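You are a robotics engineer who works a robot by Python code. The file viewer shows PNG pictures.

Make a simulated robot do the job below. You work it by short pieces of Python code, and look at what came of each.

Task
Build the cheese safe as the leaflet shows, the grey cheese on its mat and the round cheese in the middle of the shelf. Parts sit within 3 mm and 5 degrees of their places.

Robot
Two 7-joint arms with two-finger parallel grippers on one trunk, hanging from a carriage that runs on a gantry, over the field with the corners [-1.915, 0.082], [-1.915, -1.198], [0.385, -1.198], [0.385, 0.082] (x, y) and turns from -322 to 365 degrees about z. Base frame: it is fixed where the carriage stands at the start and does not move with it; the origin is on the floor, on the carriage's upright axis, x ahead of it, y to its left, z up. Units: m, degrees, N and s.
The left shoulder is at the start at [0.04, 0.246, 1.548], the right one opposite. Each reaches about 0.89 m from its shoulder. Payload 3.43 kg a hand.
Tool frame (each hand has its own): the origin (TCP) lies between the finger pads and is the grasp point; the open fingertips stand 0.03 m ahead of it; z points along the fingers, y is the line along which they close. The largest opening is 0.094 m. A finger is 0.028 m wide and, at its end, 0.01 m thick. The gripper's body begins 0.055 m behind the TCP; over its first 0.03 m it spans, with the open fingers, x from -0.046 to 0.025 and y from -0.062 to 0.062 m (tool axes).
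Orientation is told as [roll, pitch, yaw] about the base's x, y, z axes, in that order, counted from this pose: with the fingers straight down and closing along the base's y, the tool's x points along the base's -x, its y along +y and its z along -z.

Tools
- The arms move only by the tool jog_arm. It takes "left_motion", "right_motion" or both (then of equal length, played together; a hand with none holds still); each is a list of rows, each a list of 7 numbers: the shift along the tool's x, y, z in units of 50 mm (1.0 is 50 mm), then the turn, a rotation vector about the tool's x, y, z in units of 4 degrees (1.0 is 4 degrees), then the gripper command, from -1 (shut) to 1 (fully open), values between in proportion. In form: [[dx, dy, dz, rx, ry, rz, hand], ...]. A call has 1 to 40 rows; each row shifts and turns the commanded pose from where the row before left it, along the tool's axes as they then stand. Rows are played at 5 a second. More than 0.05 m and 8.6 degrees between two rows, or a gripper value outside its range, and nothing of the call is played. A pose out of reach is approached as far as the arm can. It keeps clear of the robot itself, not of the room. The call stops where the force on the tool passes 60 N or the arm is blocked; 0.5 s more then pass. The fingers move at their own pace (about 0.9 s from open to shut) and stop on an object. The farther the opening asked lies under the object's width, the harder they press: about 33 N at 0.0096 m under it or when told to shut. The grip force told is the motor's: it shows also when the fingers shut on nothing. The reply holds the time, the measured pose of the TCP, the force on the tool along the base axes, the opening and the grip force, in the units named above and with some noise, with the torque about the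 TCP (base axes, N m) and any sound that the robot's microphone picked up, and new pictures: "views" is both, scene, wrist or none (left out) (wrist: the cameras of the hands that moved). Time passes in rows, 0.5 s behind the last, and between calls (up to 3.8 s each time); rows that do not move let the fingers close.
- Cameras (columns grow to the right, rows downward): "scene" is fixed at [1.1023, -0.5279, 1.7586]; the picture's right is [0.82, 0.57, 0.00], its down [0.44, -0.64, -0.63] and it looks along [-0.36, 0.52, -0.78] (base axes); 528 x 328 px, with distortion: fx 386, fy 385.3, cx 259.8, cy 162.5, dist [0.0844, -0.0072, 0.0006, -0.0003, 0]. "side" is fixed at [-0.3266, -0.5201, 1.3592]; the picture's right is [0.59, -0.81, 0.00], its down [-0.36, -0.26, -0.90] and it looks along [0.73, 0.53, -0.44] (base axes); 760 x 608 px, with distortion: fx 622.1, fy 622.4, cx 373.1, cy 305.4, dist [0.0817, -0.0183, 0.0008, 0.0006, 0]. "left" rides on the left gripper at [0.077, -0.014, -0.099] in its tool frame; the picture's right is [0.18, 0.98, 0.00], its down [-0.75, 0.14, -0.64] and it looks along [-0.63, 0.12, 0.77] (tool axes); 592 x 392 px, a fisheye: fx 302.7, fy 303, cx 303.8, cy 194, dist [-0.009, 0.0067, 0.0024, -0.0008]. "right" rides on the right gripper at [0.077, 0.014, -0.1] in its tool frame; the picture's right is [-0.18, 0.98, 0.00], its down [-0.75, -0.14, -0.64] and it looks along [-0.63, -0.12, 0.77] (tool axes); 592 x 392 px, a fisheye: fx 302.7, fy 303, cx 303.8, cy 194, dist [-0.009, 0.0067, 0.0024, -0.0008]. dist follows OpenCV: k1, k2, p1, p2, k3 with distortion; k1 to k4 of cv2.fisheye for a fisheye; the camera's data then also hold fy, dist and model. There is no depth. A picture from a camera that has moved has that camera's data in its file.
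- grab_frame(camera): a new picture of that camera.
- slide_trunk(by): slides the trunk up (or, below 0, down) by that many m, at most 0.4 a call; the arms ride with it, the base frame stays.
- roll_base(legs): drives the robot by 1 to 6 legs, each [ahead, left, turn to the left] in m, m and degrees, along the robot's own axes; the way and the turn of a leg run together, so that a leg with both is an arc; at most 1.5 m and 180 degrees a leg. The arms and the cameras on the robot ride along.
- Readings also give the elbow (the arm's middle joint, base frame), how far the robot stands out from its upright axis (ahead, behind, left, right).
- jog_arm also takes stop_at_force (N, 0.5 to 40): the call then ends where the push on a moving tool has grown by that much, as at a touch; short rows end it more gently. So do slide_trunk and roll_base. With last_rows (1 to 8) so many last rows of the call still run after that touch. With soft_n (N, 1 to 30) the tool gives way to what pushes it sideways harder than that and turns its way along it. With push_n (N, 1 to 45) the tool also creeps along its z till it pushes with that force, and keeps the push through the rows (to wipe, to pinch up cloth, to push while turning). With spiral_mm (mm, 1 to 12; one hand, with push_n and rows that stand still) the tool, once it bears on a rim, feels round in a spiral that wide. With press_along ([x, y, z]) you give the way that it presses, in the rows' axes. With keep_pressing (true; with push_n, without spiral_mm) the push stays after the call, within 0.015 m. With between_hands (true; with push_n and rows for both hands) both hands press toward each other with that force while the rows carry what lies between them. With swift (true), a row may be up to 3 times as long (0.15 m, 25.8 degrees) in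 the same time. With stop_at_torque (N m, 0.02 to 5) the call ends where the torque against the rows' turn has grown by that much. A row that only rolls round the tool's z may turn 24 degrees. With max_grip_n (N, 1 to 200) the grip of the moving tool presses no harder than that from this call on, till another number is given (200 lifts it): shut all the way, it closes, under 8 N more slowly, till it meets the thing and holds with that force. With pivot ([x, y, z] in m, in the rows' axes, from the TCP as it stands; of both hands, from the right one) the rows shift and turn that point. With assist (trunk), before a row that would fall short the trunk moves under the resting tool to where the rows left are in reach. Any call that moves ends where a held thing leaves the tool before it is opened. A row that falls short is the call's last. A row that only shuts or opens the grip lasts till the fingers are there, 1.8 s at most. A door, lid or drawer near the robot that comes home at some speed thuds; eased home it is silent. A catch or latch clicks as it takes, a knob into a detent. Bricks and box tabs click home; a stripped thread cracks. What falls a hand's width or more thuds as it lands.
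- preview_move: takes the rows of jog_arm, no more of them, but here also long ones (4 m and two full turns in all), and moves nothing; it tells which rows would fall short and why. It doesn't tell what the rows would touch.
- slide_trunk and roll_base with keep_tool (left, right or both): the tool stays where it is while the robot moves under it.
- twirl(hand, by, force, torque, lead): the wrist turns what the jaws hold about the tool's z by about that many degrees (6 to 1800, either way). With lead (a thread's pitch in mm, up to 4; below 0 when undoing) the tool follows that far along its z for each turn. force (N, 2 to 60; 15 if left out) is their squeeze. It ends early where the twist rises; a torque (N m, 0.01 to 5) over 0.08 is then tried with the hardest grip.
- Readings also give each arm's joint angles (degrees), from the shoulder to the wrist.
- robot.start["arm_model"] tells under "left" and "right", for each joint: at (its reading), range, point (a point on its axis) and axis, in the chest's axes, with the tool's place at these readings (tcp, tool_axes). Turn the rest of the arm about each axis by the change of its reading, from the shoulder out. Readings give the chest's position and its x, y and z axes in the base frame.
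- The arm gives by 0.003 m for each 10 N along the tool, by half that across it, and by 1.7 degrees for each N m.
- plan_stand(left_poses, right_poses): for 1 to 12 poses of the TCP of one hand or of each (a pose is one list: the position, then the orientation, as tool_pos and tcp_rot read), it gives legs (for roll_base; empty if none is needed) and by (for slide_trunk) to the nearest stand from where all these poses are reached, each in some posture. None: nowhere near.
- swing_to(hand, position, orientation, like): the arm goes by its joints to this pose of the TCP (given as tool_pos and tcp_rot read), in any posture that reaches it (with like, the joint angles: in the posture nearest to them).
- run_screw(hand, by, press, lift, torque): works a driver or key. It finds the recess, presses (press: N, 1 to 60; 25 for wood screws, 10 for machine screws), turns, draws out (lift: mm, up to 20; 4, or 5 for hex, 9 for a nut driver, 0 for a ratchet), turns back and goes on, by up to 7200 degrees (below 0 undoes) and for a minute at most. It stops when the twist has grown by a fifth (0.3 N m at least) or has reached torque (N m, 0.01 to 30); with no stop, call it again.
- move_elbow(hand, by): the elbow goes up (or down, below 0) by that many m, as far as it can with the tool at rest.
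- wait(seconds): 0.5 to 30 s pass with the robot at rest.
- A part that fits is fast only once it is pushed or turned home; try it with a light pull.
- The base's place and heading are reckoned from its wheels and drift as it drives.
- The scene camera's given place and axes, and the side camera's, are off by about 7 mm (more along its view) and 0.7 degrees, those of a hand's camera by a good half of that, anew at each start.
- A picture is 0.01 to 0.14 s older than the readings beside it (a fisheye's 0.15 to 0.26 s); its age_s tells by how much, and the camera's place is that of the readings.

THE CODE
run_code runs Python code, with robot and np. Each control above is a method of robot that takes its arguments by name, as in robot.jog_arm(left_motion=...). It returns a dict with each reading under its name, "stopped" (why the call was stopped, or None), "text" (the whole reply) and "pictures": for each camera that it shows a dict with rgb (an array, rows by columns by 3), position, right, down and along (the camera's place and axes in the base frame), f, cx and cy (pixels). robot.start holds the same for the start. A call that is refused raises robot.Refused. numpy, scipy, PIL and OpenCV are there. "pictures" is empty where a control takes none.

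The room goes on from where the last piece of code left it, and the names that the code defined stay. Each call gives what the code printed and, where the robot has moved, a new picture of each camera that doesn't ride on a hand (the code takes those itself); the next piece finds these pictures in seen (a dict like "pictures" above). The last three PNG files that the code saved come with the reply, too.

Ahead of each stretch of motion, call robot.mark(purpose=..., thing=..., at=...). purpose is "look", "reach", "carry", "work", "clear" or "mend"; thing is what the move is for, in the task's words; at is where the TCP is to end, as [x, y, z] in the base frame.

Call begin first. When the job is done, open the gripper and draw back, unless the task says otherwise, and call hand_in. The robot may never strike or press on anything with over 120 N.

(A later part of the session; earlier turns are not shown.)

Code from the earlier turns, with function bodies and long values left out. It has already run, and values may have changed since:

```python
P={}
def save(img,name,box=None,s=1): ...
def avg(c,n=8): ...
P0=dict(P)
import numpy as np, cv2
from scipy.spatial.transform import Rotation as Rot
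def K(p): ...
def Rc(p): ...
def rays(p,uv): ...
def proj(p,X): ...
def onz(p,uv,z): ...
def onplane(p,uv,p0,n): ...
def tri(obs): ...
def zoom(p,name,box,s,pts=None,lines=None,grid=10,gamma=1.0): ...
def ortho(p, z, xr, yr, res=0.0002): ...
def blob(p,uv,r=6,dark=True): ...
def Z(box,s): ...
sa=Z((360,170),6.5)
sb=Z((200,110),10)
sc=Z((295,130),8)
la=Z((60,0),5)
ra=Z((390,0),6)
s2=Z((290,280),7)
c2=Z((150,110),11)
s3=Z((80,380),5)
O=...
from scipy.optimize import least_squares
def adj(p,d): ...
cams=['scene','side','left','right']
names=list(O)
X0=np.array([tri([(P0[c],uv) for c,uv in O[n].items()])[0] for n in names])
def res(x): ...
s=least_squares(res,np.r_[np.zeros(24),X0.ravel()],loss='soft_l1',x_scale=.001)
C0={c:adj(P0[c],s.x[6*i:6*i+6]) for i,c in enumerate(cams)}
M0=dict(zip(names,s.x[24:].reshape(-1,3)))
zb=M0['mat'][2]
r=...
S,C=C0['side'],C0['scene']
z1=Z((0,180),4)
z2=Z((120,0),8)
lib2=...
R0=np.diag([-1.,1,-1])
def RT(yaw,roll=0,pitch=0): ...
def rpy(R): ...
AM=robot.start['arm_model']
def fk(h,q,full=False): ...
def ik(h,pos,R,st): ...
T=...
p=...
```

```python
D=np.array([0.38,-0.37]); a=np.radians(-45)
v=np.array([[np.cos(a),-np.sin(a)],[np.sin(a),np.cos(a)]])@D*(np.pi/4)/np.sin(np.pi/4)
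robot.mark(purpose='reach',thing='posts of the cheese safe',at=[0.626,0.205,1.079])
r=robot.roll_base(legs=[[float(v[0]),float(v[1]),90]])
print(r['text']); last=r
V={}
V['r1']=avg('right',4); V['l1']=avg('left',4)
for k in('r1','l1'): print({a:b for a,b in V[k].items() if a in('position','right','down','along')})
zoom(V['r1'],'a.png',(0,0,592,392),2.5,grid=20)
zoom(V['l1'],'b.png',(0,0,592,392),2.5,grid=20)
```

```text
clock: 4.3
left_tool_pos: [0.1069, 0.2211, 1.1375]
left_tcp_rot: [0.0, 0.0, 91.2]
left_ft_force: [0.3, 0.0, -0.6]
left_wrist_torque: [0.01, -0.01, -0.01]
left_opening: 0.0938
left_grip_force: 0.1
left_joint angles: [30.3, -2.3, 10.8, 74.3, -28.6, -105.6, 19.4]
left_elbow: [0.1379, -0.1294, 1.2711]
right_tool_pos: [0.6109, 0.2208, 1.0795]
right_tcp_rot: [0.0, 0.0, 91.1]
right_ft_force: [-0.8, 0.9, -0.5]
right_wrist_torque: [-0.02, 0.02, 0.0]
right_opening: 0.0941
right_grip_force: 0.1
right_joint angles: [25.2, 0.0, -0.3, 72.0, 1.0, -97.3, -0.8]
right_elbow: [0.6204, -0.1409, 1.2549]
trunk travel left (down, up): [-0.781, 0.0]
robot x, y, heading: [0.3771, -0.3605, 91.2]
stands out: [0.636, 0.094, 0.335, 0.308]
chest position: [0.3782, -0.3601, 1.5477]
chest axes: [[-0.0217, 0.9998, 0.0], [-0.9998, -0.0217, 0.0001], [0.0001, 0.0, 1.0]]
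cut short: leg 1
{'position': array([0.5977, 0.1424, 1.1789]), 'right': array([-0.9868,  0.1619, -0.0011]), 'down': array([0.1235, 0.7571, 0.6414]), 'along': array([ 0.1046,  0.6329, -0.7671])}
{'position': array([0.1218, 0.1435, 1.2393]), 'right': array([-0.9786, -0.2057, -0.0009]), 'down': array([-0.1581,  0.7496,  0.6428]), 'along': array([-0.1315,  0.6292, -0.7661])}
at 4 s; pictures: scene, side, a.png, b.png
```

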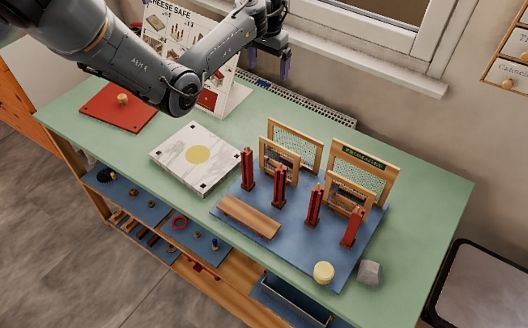

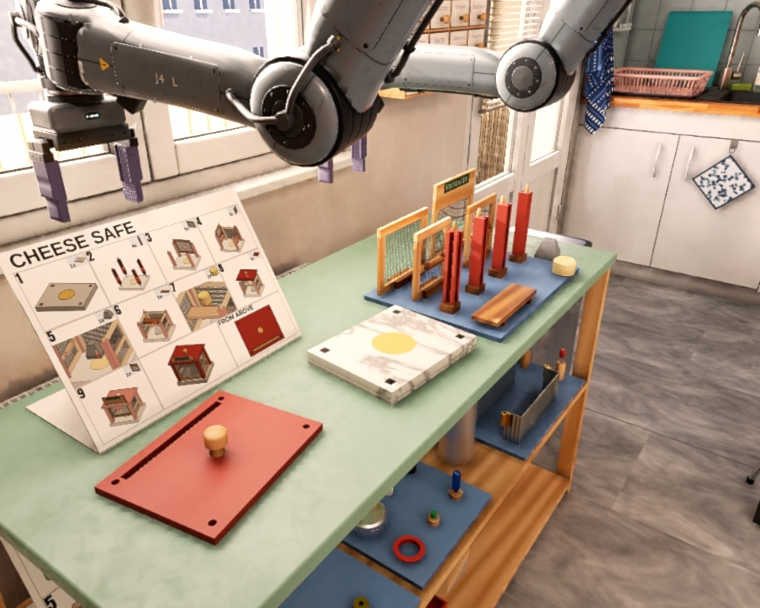

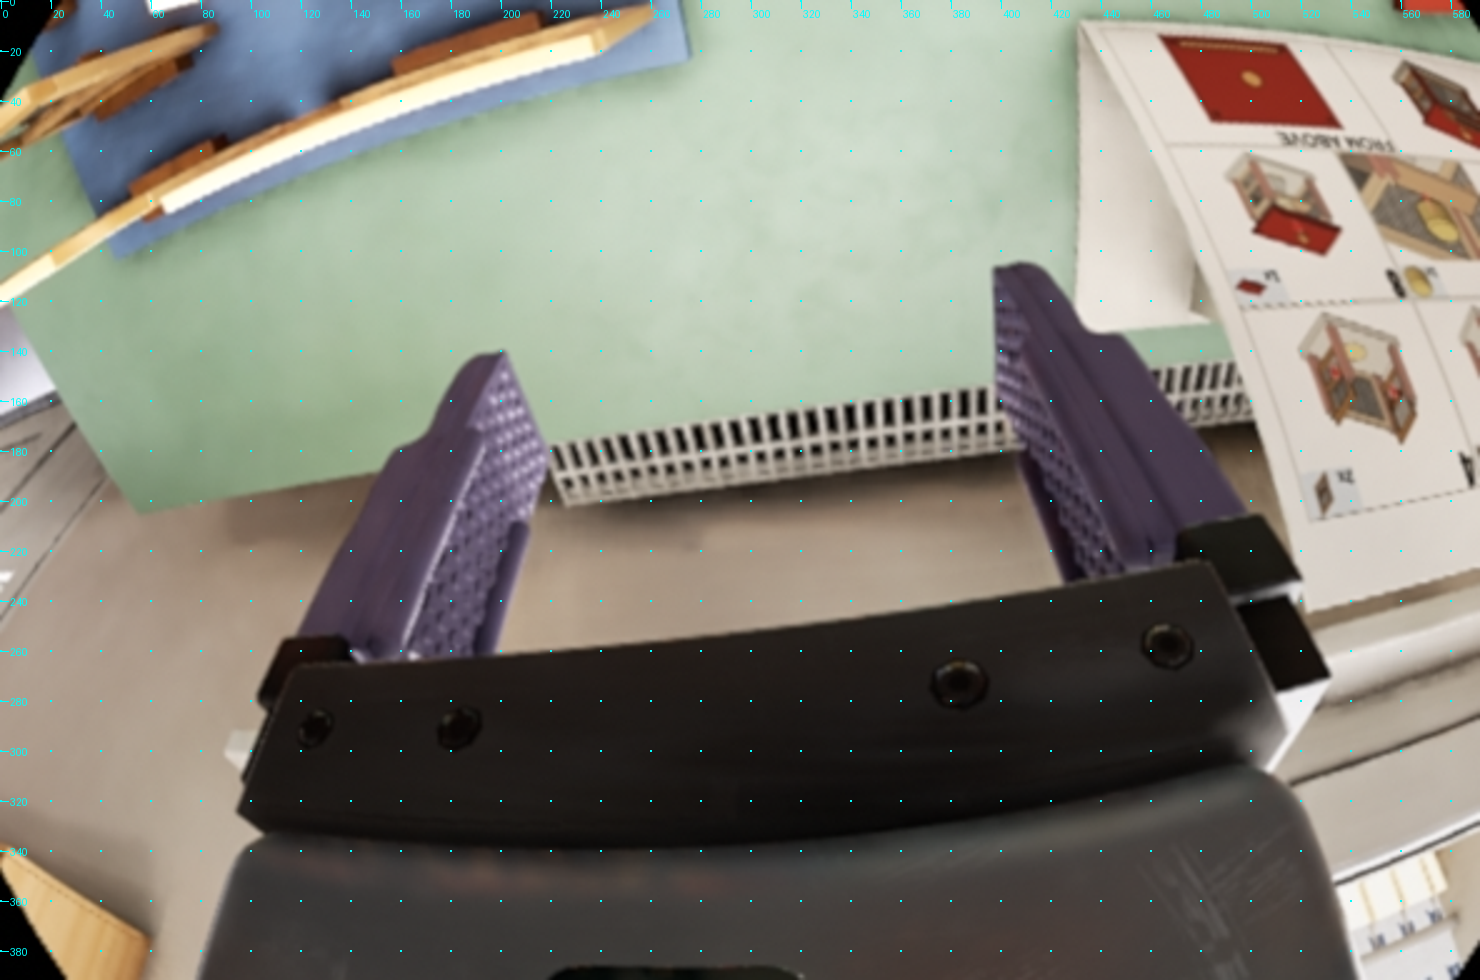

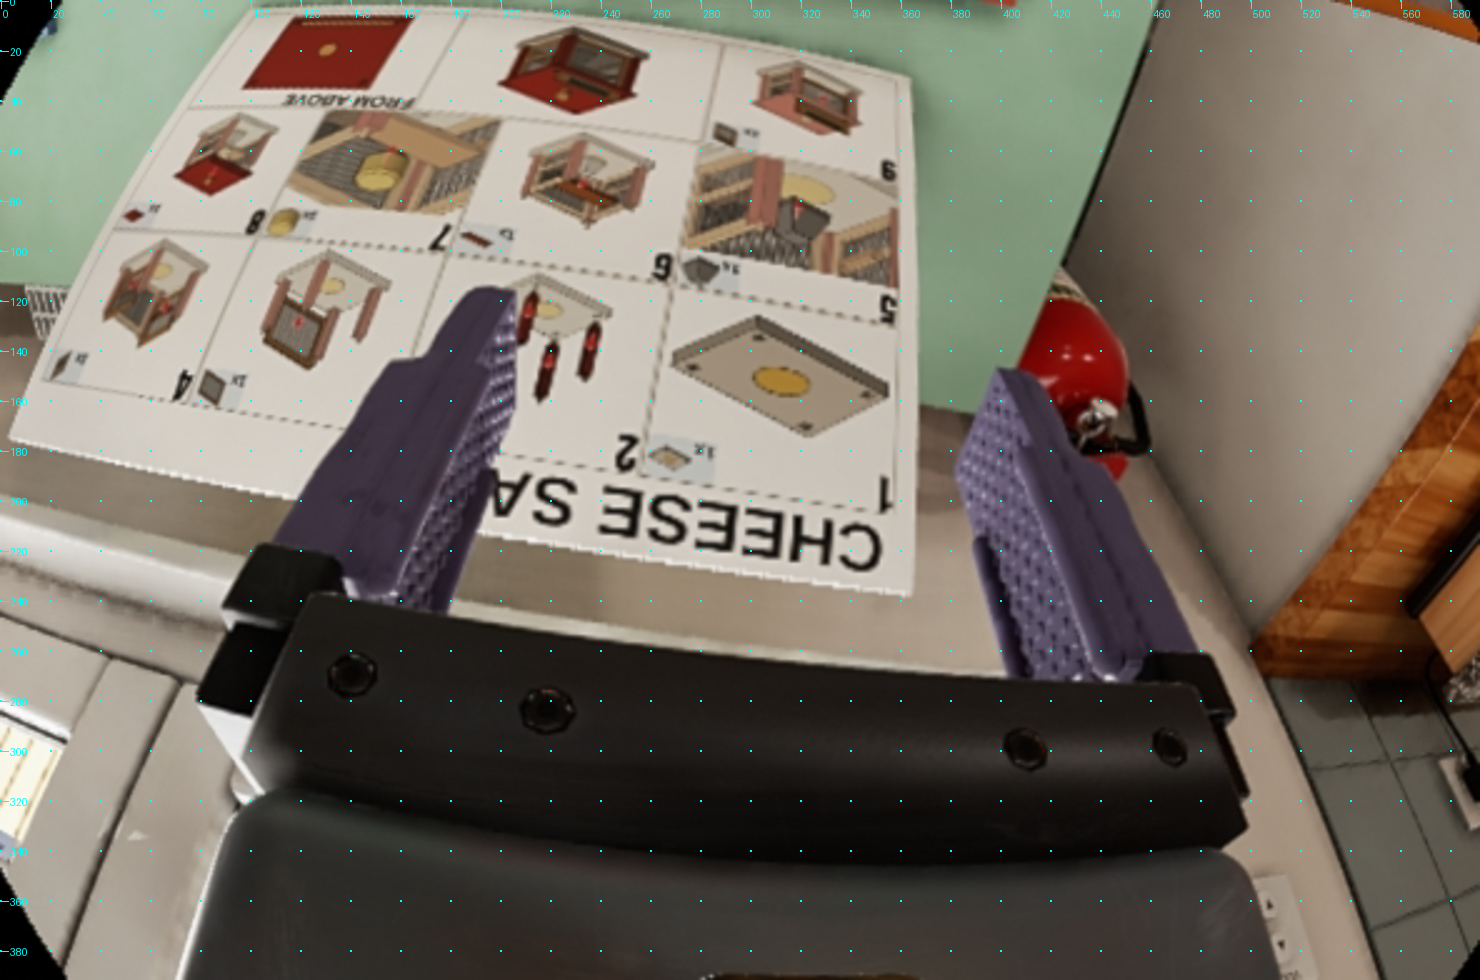

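```python
def rect(p,o,ax,ay,w,h,res):
    U,Vv=np.meshgrid(np.arange(0,w,res),np.arange(0,h,res)); X=np.array(o)+U.ravel()[:,None]*np.array(ax)+Vv.ravel()[:,None]*np.array(ay)
    uv=proj(p,X).astype(np.float32); return cv2.remap(p['rgb'],uv[:,0].reshape(U.shape),uv[:,1].reshape(U.shape),cv2.INTER_CUBIC)
ay=np.array([0,0.19-0.3364,0.788-1.049]); ay/=np.linalg.norm(ay)
save(rect(V['l1'],[0.01,0.3364,1.049],[1,0,0],ay,.44,.31,.00028),'b.png')
p=V['r1']; Rt=RT(91.15); t=np.array(last['right_tool_pos'])
tips=[t+Rt@np.array([x,y,.03]) for x in(-.014,0,.014) for y in(-.047,.047)]
zoom(p,'a.png',(0,0,450,230),3.4,pts=list(M0.values())+tips+[[0.4394,0.191,0.7882]],grid=20)
print(robot.preview_move(right_motion=[[1,0,0,0,0,0,1]])['text'])
save(rect(V['r1'],[0.2,0.3364,1.049],[1,0,0],ay,.25,.31,.00028),'c.png')
```

```text
every row is in reach
at 4 s; pictures: scene, side, b.png, a.png, c.png
```

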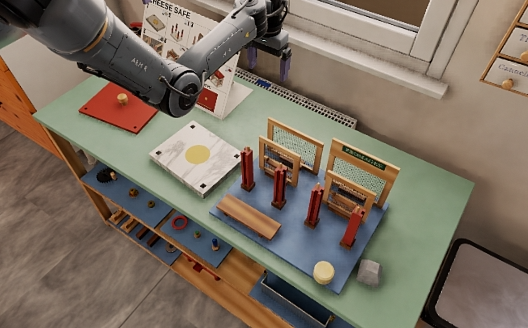

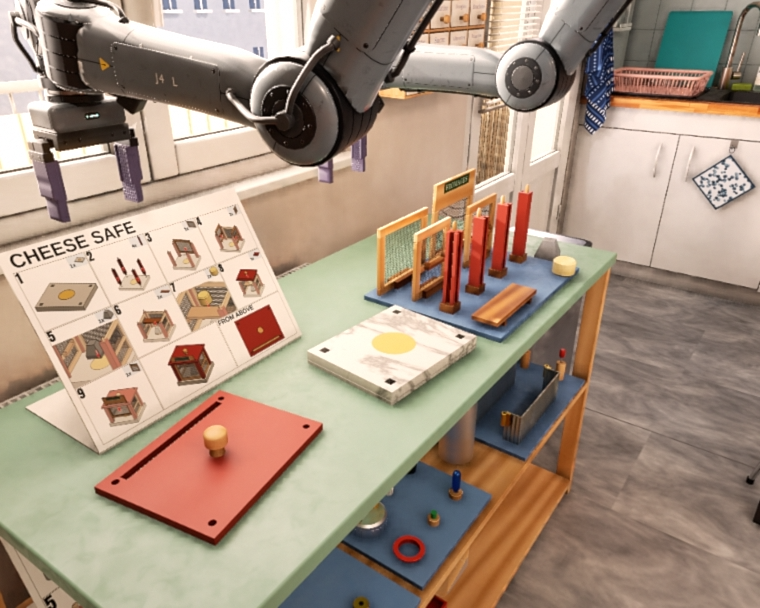

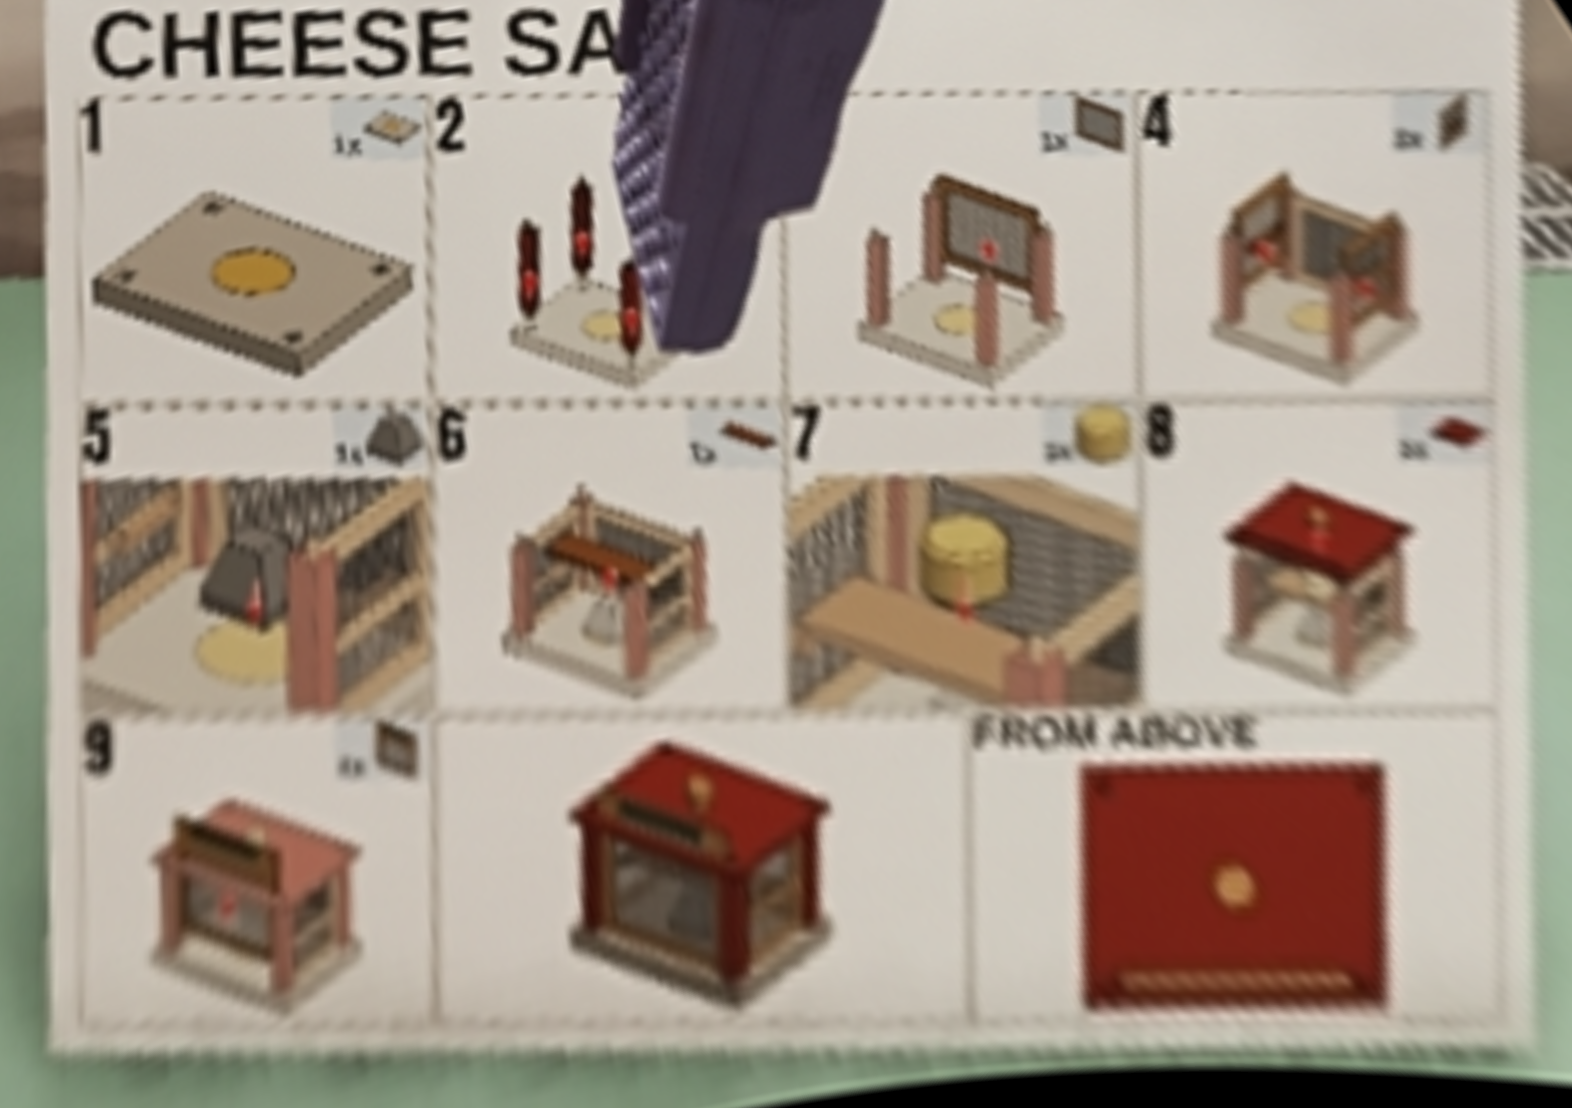

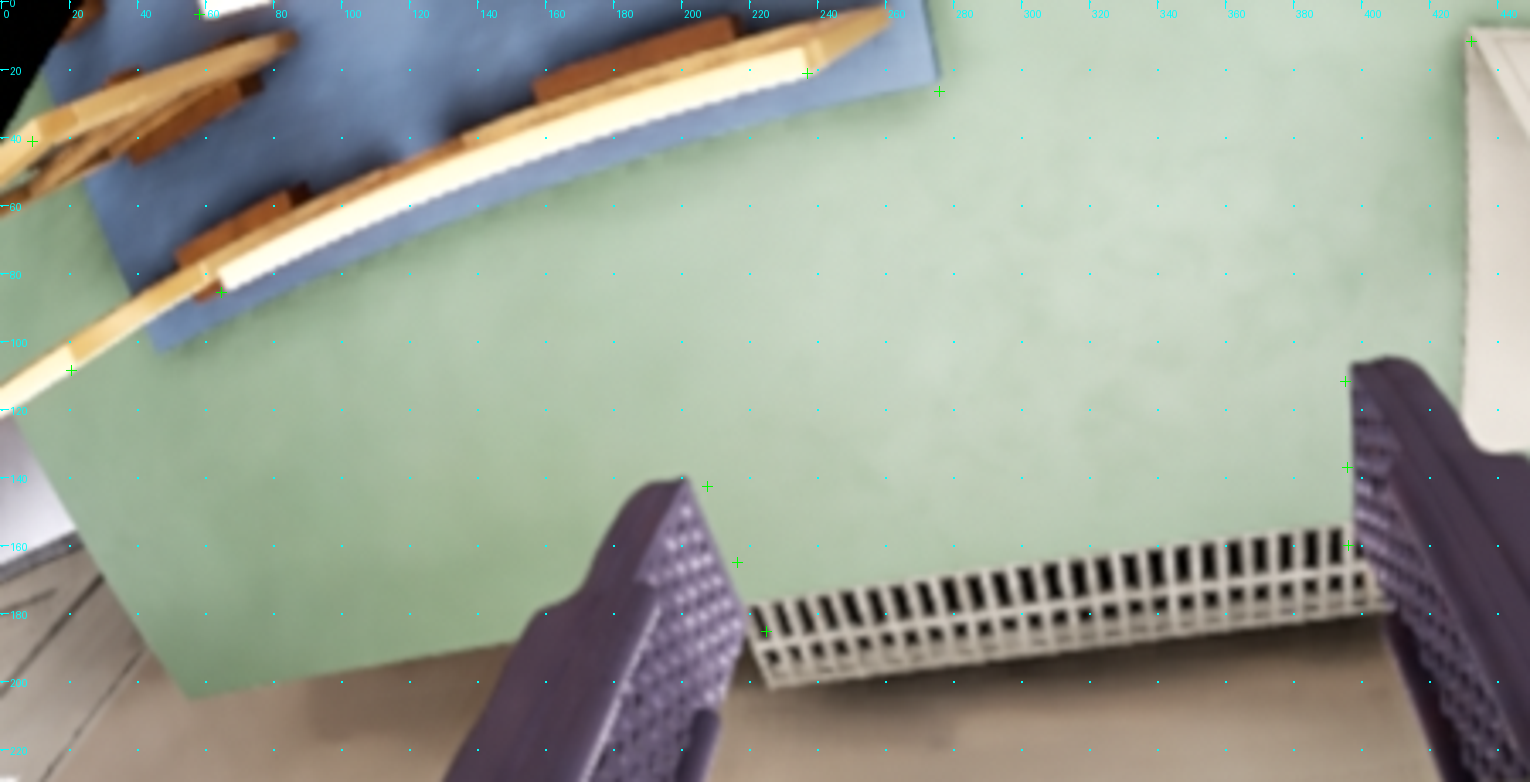

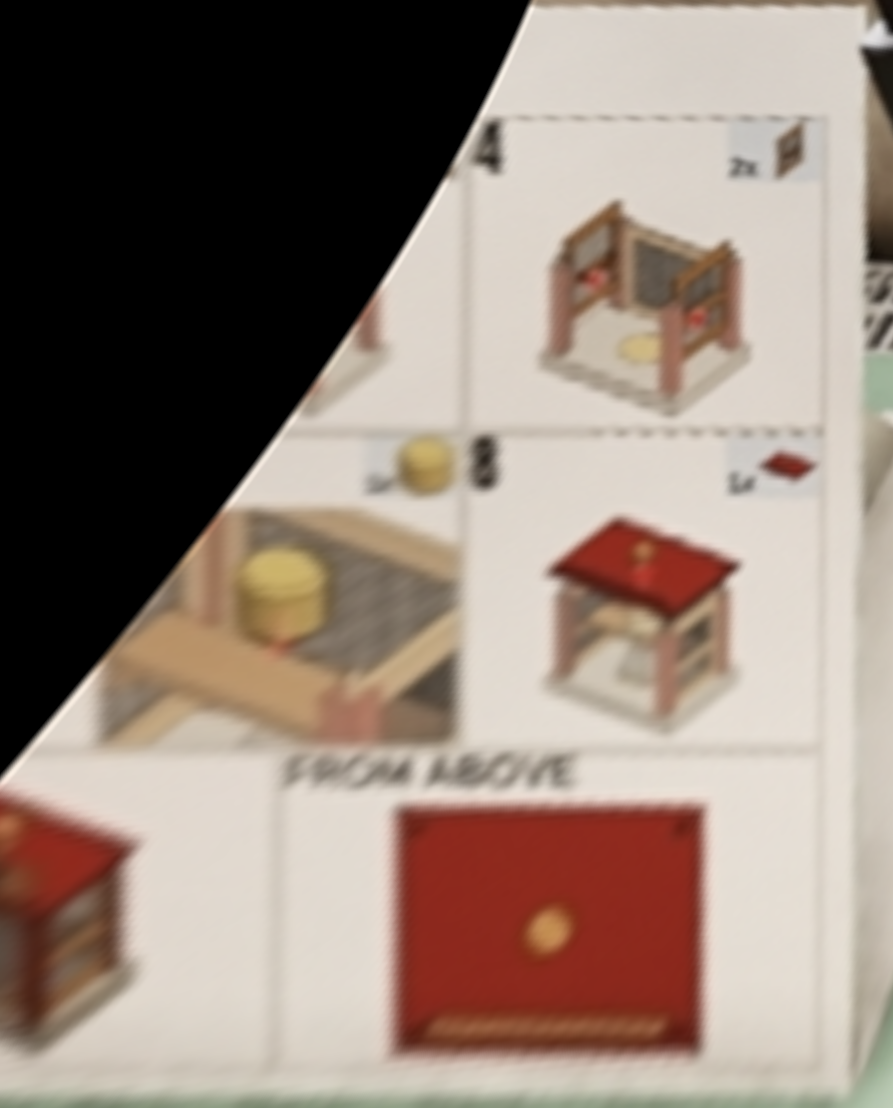

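```python
lib3=r'''
from scipy.interpolate import interp1d
CAMOFF={'right':np.array([.077,.014,-.1]),'left':np.array([.077,-.014,-.099])}
RCT={h:R0.T@Rc(P0[h]) for h in('left','right')}   # camera axes in tool axes
def gcmd(w): return float(np.clip(w/0.094*2-1,-1,1))
LOG=[]
def smooth_path(W,rad):
    # W: rows of x,y,z,yaw,(roll,pitch),grip ; corners rounded by quadratic Beziers
    out=[W[0]]
    for i in range(1,len(W)-1):
        a,b,c=W[i-1],W[i],W[i+1]; la=np.linalg.norm((b-a)[:3]); lc=np.linalg.norm((c-b)[:3])
        ra=min(rad,la*(.5 if i>1 else .95))/max(la,1e-9); rc=min(rad,lc*(.5 if i<len(W)-2 else .95))/max(lc,1e-9)
        p0=b+(a-b)*ra; p2=b+(c-b)*rc
        for t in np.linspace(0,1,15): out.append((1-t)**2*p0+2*t*(1-t)*b+t*t*p2)
    out.append(W[-1]); return np.array(out)
def plan(h,wps,step=.036,dstep=7.,rad=.05,n=None,hold=0):
    c=CMD[h]; W=[np.r_[c['p'],c['a'],c['g']]]
    for w in wps:
        a=W[-1][3:6].copy(); g=W[-1][6]
        if len(w)>1 and w[1] is not None: a=np.array([0,0,w[1]],float) if np.isscalar(w[1]) else np.array(w[1],float)
        if len(w)>2 and w[2] is not None: g=gcmd(w[2])
        W.append(np.r_[w[0],a,g])
    Q=smooth_path(np.array(W),rad); d=np.diff(Q,axis=0)
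    cost=np.maximum(np.linalg.norm(d[:,:3],axis=1)/step,np.linalg.norm(d[:,3:6],axis=1)/dstep)+1e-9
    s=np.r_[0,np.cumsum(cost)]; L=s[-1]
    if n is None: n=max(1,int(np.ceil(L+(2 if L>1.5 else 1 if L>.3 else 0))))
    w=np.minimum(1,np.minimum(np.arange(1,n+1),np.arange(n,0,-1))/3.); u=np.r_[0,np.cumsum(w)]/w.sum()*L
    S=interp1d(s,Q,axis=0)(np.clip(u,0,L)); rows=[]
    for a,b in zip(S[:-1],S[1:]):
        Ra=RT(a[5],a[3],a[4]); Rb=RT(b[5],b[3],b[4])
        rows.append([float(x) for x in np.r_[Ra.T@(b[:3]-a[:3])/.05,Rot.from_matrix(Ra.T@Rb).as_rotvec(degrees=True)/4,np.clip(b[6],-1,1)]])
    rows+=[[0,0,0,0,0,0,rows[-1][6]]]*hold
    return rows,S[-1]
def fkw(r,h):
    p,R=fk(h,r[h+'_joint angles']); A=np.array(r['chest axes']).T
    return np.array(r['chest position'])+A@p,A@R
def report(r,h):
    print('t',r['clock'],'stop:',r['stopped'],'| cmd',CMD[h]['p'],CMD[h]['a'],'| d(mm)',np.round((np.array(r[h+'_tool_pos'])-CMD[h]['p'])*1000,1),r[h+'_tcp_rot'],'F',r[h+'_ft_force'],'T',r[h+'_wrist_torque'],'open',r[h+'_opening'],r[h+'_grip_force'])
    known=('clock','left_','right_','trunk travel','robot x','stands out','chest')
    ex=[l for l in r['text'].split('\n') if not l.startswith(known) or 'mean' in l]
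    print('   q',r[h+'_joint angles'],'chest z',r['chest position'][2],ex)
def go(h,wps,step=.036,dstep=7.,rad=.05,n=None,hold=0,check=True,**kw):
    global last
    rows,E=plan(h,wps,step,dstep,rad,n,hold)
    if check:
        t=robot.preview_move(**{h+'_motion':rows})['text']
        if 'every row is in reach' not in t: raise RuntimeError(t)
    r=robot.jog_arm(**{h+'_motion':rows},**kw); last=r
    CMD[h]={'p':E[:3].copy(),'a':E[3:6].copy(),'g':float(E[6])}
    LOG.append((h,dict(CMD[h]),{k:v for k,v in r.items() if k!='pictures'})); report(r,h); return r
def grip(h,w,n=1,**kw):
    global last
    g=gcmd(w); r=robot.jog_arm(**{h+'_motion':[[0,0,0,0,0,0,g]]*n},**kw); CMD[h]['g']=g; last=r
    LOG.append((h,dict(CMD[h]),{k:v for k,v in r.items() if k!='pictures'})); report(r,h); return r
def snap(name,h='right',n=4):
    p=avg(h,n); R=Rc(p)@RCT[h].T; p['hand']=h
    p['Rt']=R; p['tcam']=p['position']-R@CAMOFF[h]; p['tread']=np.array(last[h+'_tool_pos']); p['tcmd']=CMD[h]['p'].copy(); p['tfk']=fkw(last,h)[0]; p['acmd']=CMD[h]['a'].copy()
    p['read']={k:v for k,v in last.items() if k!='pictures'}
    V[name]=p; print(name,'cam-cmd',np.round((p['tcam']-p['tcmd'])*1000,1),'read-cmd',np.round((p['tread']-p['tcmd'])*1000,1),'fk-cmd',np.round((p['tfk']-p['tcmd'])*1000,1),'rpy',np.round(rpy(R),2)); return p
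'''
exec(lib3)
CMD={'right':{'p':np.array([0.6105,0.2202,1.0792]),'a':np.array([0,0,91.25]),'g':1.},'left':{'p':np.array([0.1065,0.2208,1.1386]),'a':np.array([0,0,91.25]),'g':1.}}
snap('r1'); snap('l1','left')
robot.mark(purpose='reach',thing='first post',at=[0.685,0.004,0.945])
go('right',[([0.685,0.004,1.04],90,.06)])
p=snap('r2'); zoom(p,'a.png',(0,0,592,300),2.7,pts=list(M0.values()),grid=20)
```

```text
r1 cam-cmd [-0.5 -0.6 -0.4] read-cmd [0.4 0.6 0.3] fk-cmd [ 0.8 -0.6 -0.5] rpy [-0.03  0.06 91.32]
l1 cam-cmd [-0.3 -0.6  1.7] read-cmd [ 0.4  0.3 -1.1] fk-cmd [0.4 0.7 0.3] rpy [-0.06 -0.02 91.3 ]
t 6.8 stop: None | cmd [0.685 0.004 1.04 ] [ 0.  0. 90.] | d(mm) [3.6 1.8 2.7] [0.1, 0.2, 90.0] F [0.3, 0.4, -0.5] T [0.0, 0.06, 0.01] open 0.0588 0.0
   q [-11.0, -2.8, 12.9, 110.0, -1.1, -98.8, -10.8] chest z 1.5477 ["right joints allow a turn about the tool's z of: [230.0, -130.0]"]
r2 cam-cmd [0.9 0.  2.2] read-cmd [3.6 1.8 2.7] fk-cmd [3.  0.2 2.9] rpy [ 0.13  0.22 90.03]
at 7 s; pictures: scene, side, a.png
```

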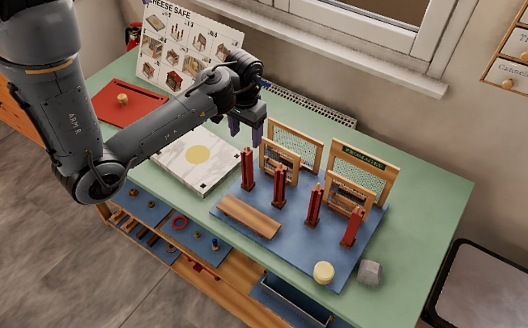

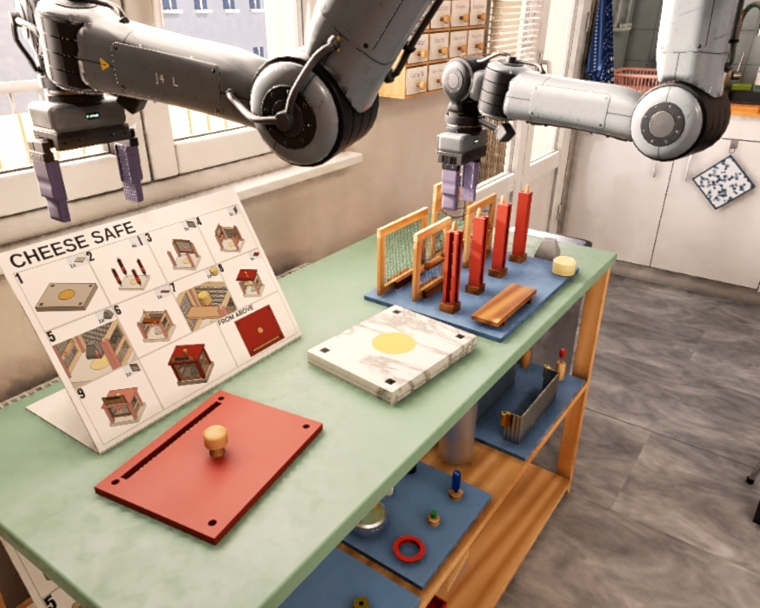

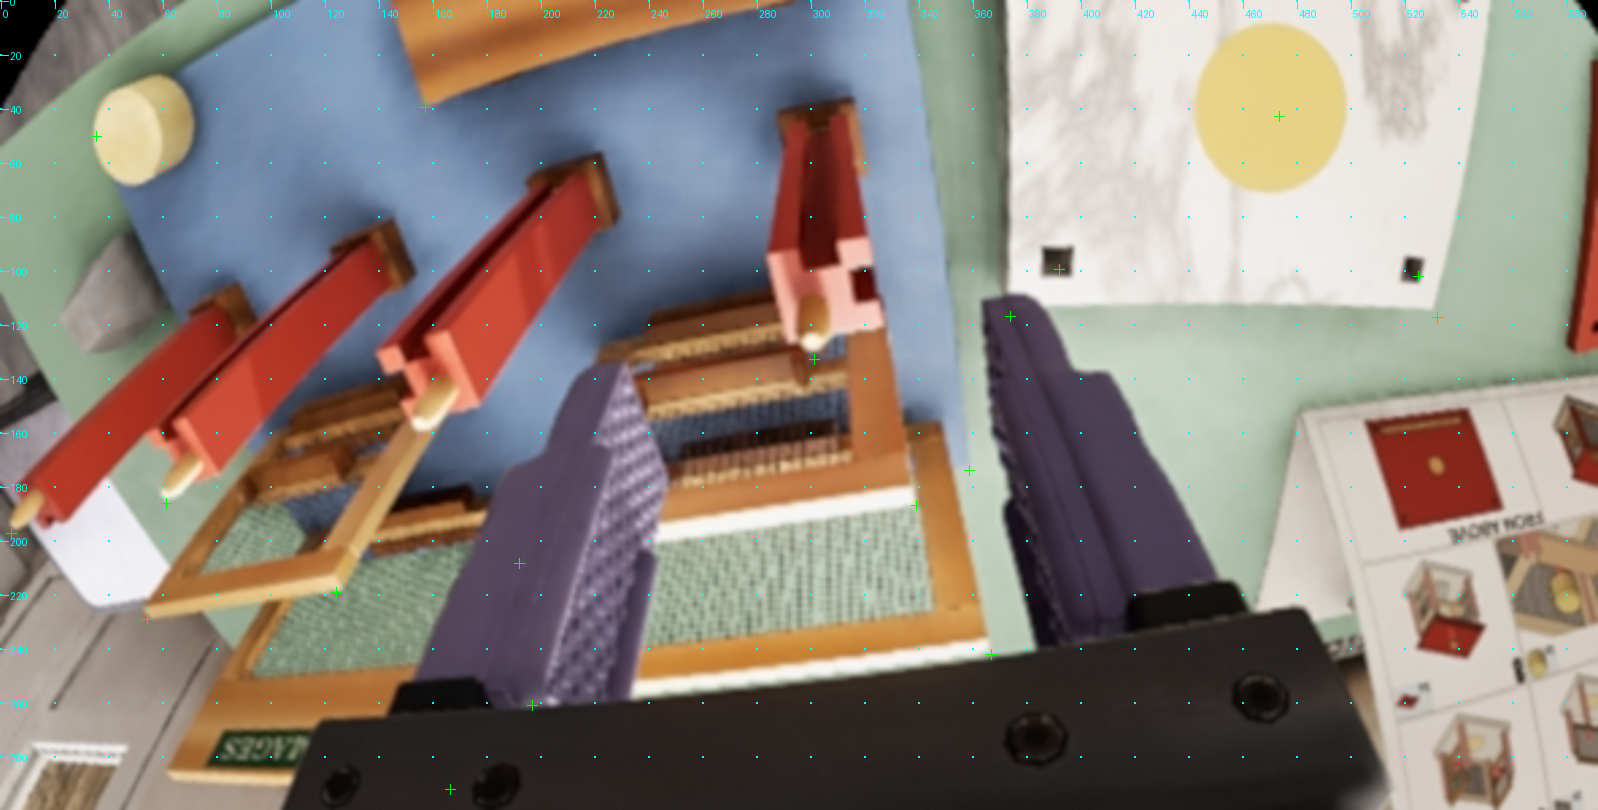

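```python
p=V['r2']
zoom(p,'a.png',(210,20,410,200),7)
save(ortho(p,0.965,(0.66,0.71),(-0.02,0.03),0.00005),'b.png')
save(ortho(p,0.81,(0.35,0.65),(-0.06,0.13),0.0002),'c.png')
```

```text
at 7 s; pictures: a.png, b.png, c.png
```

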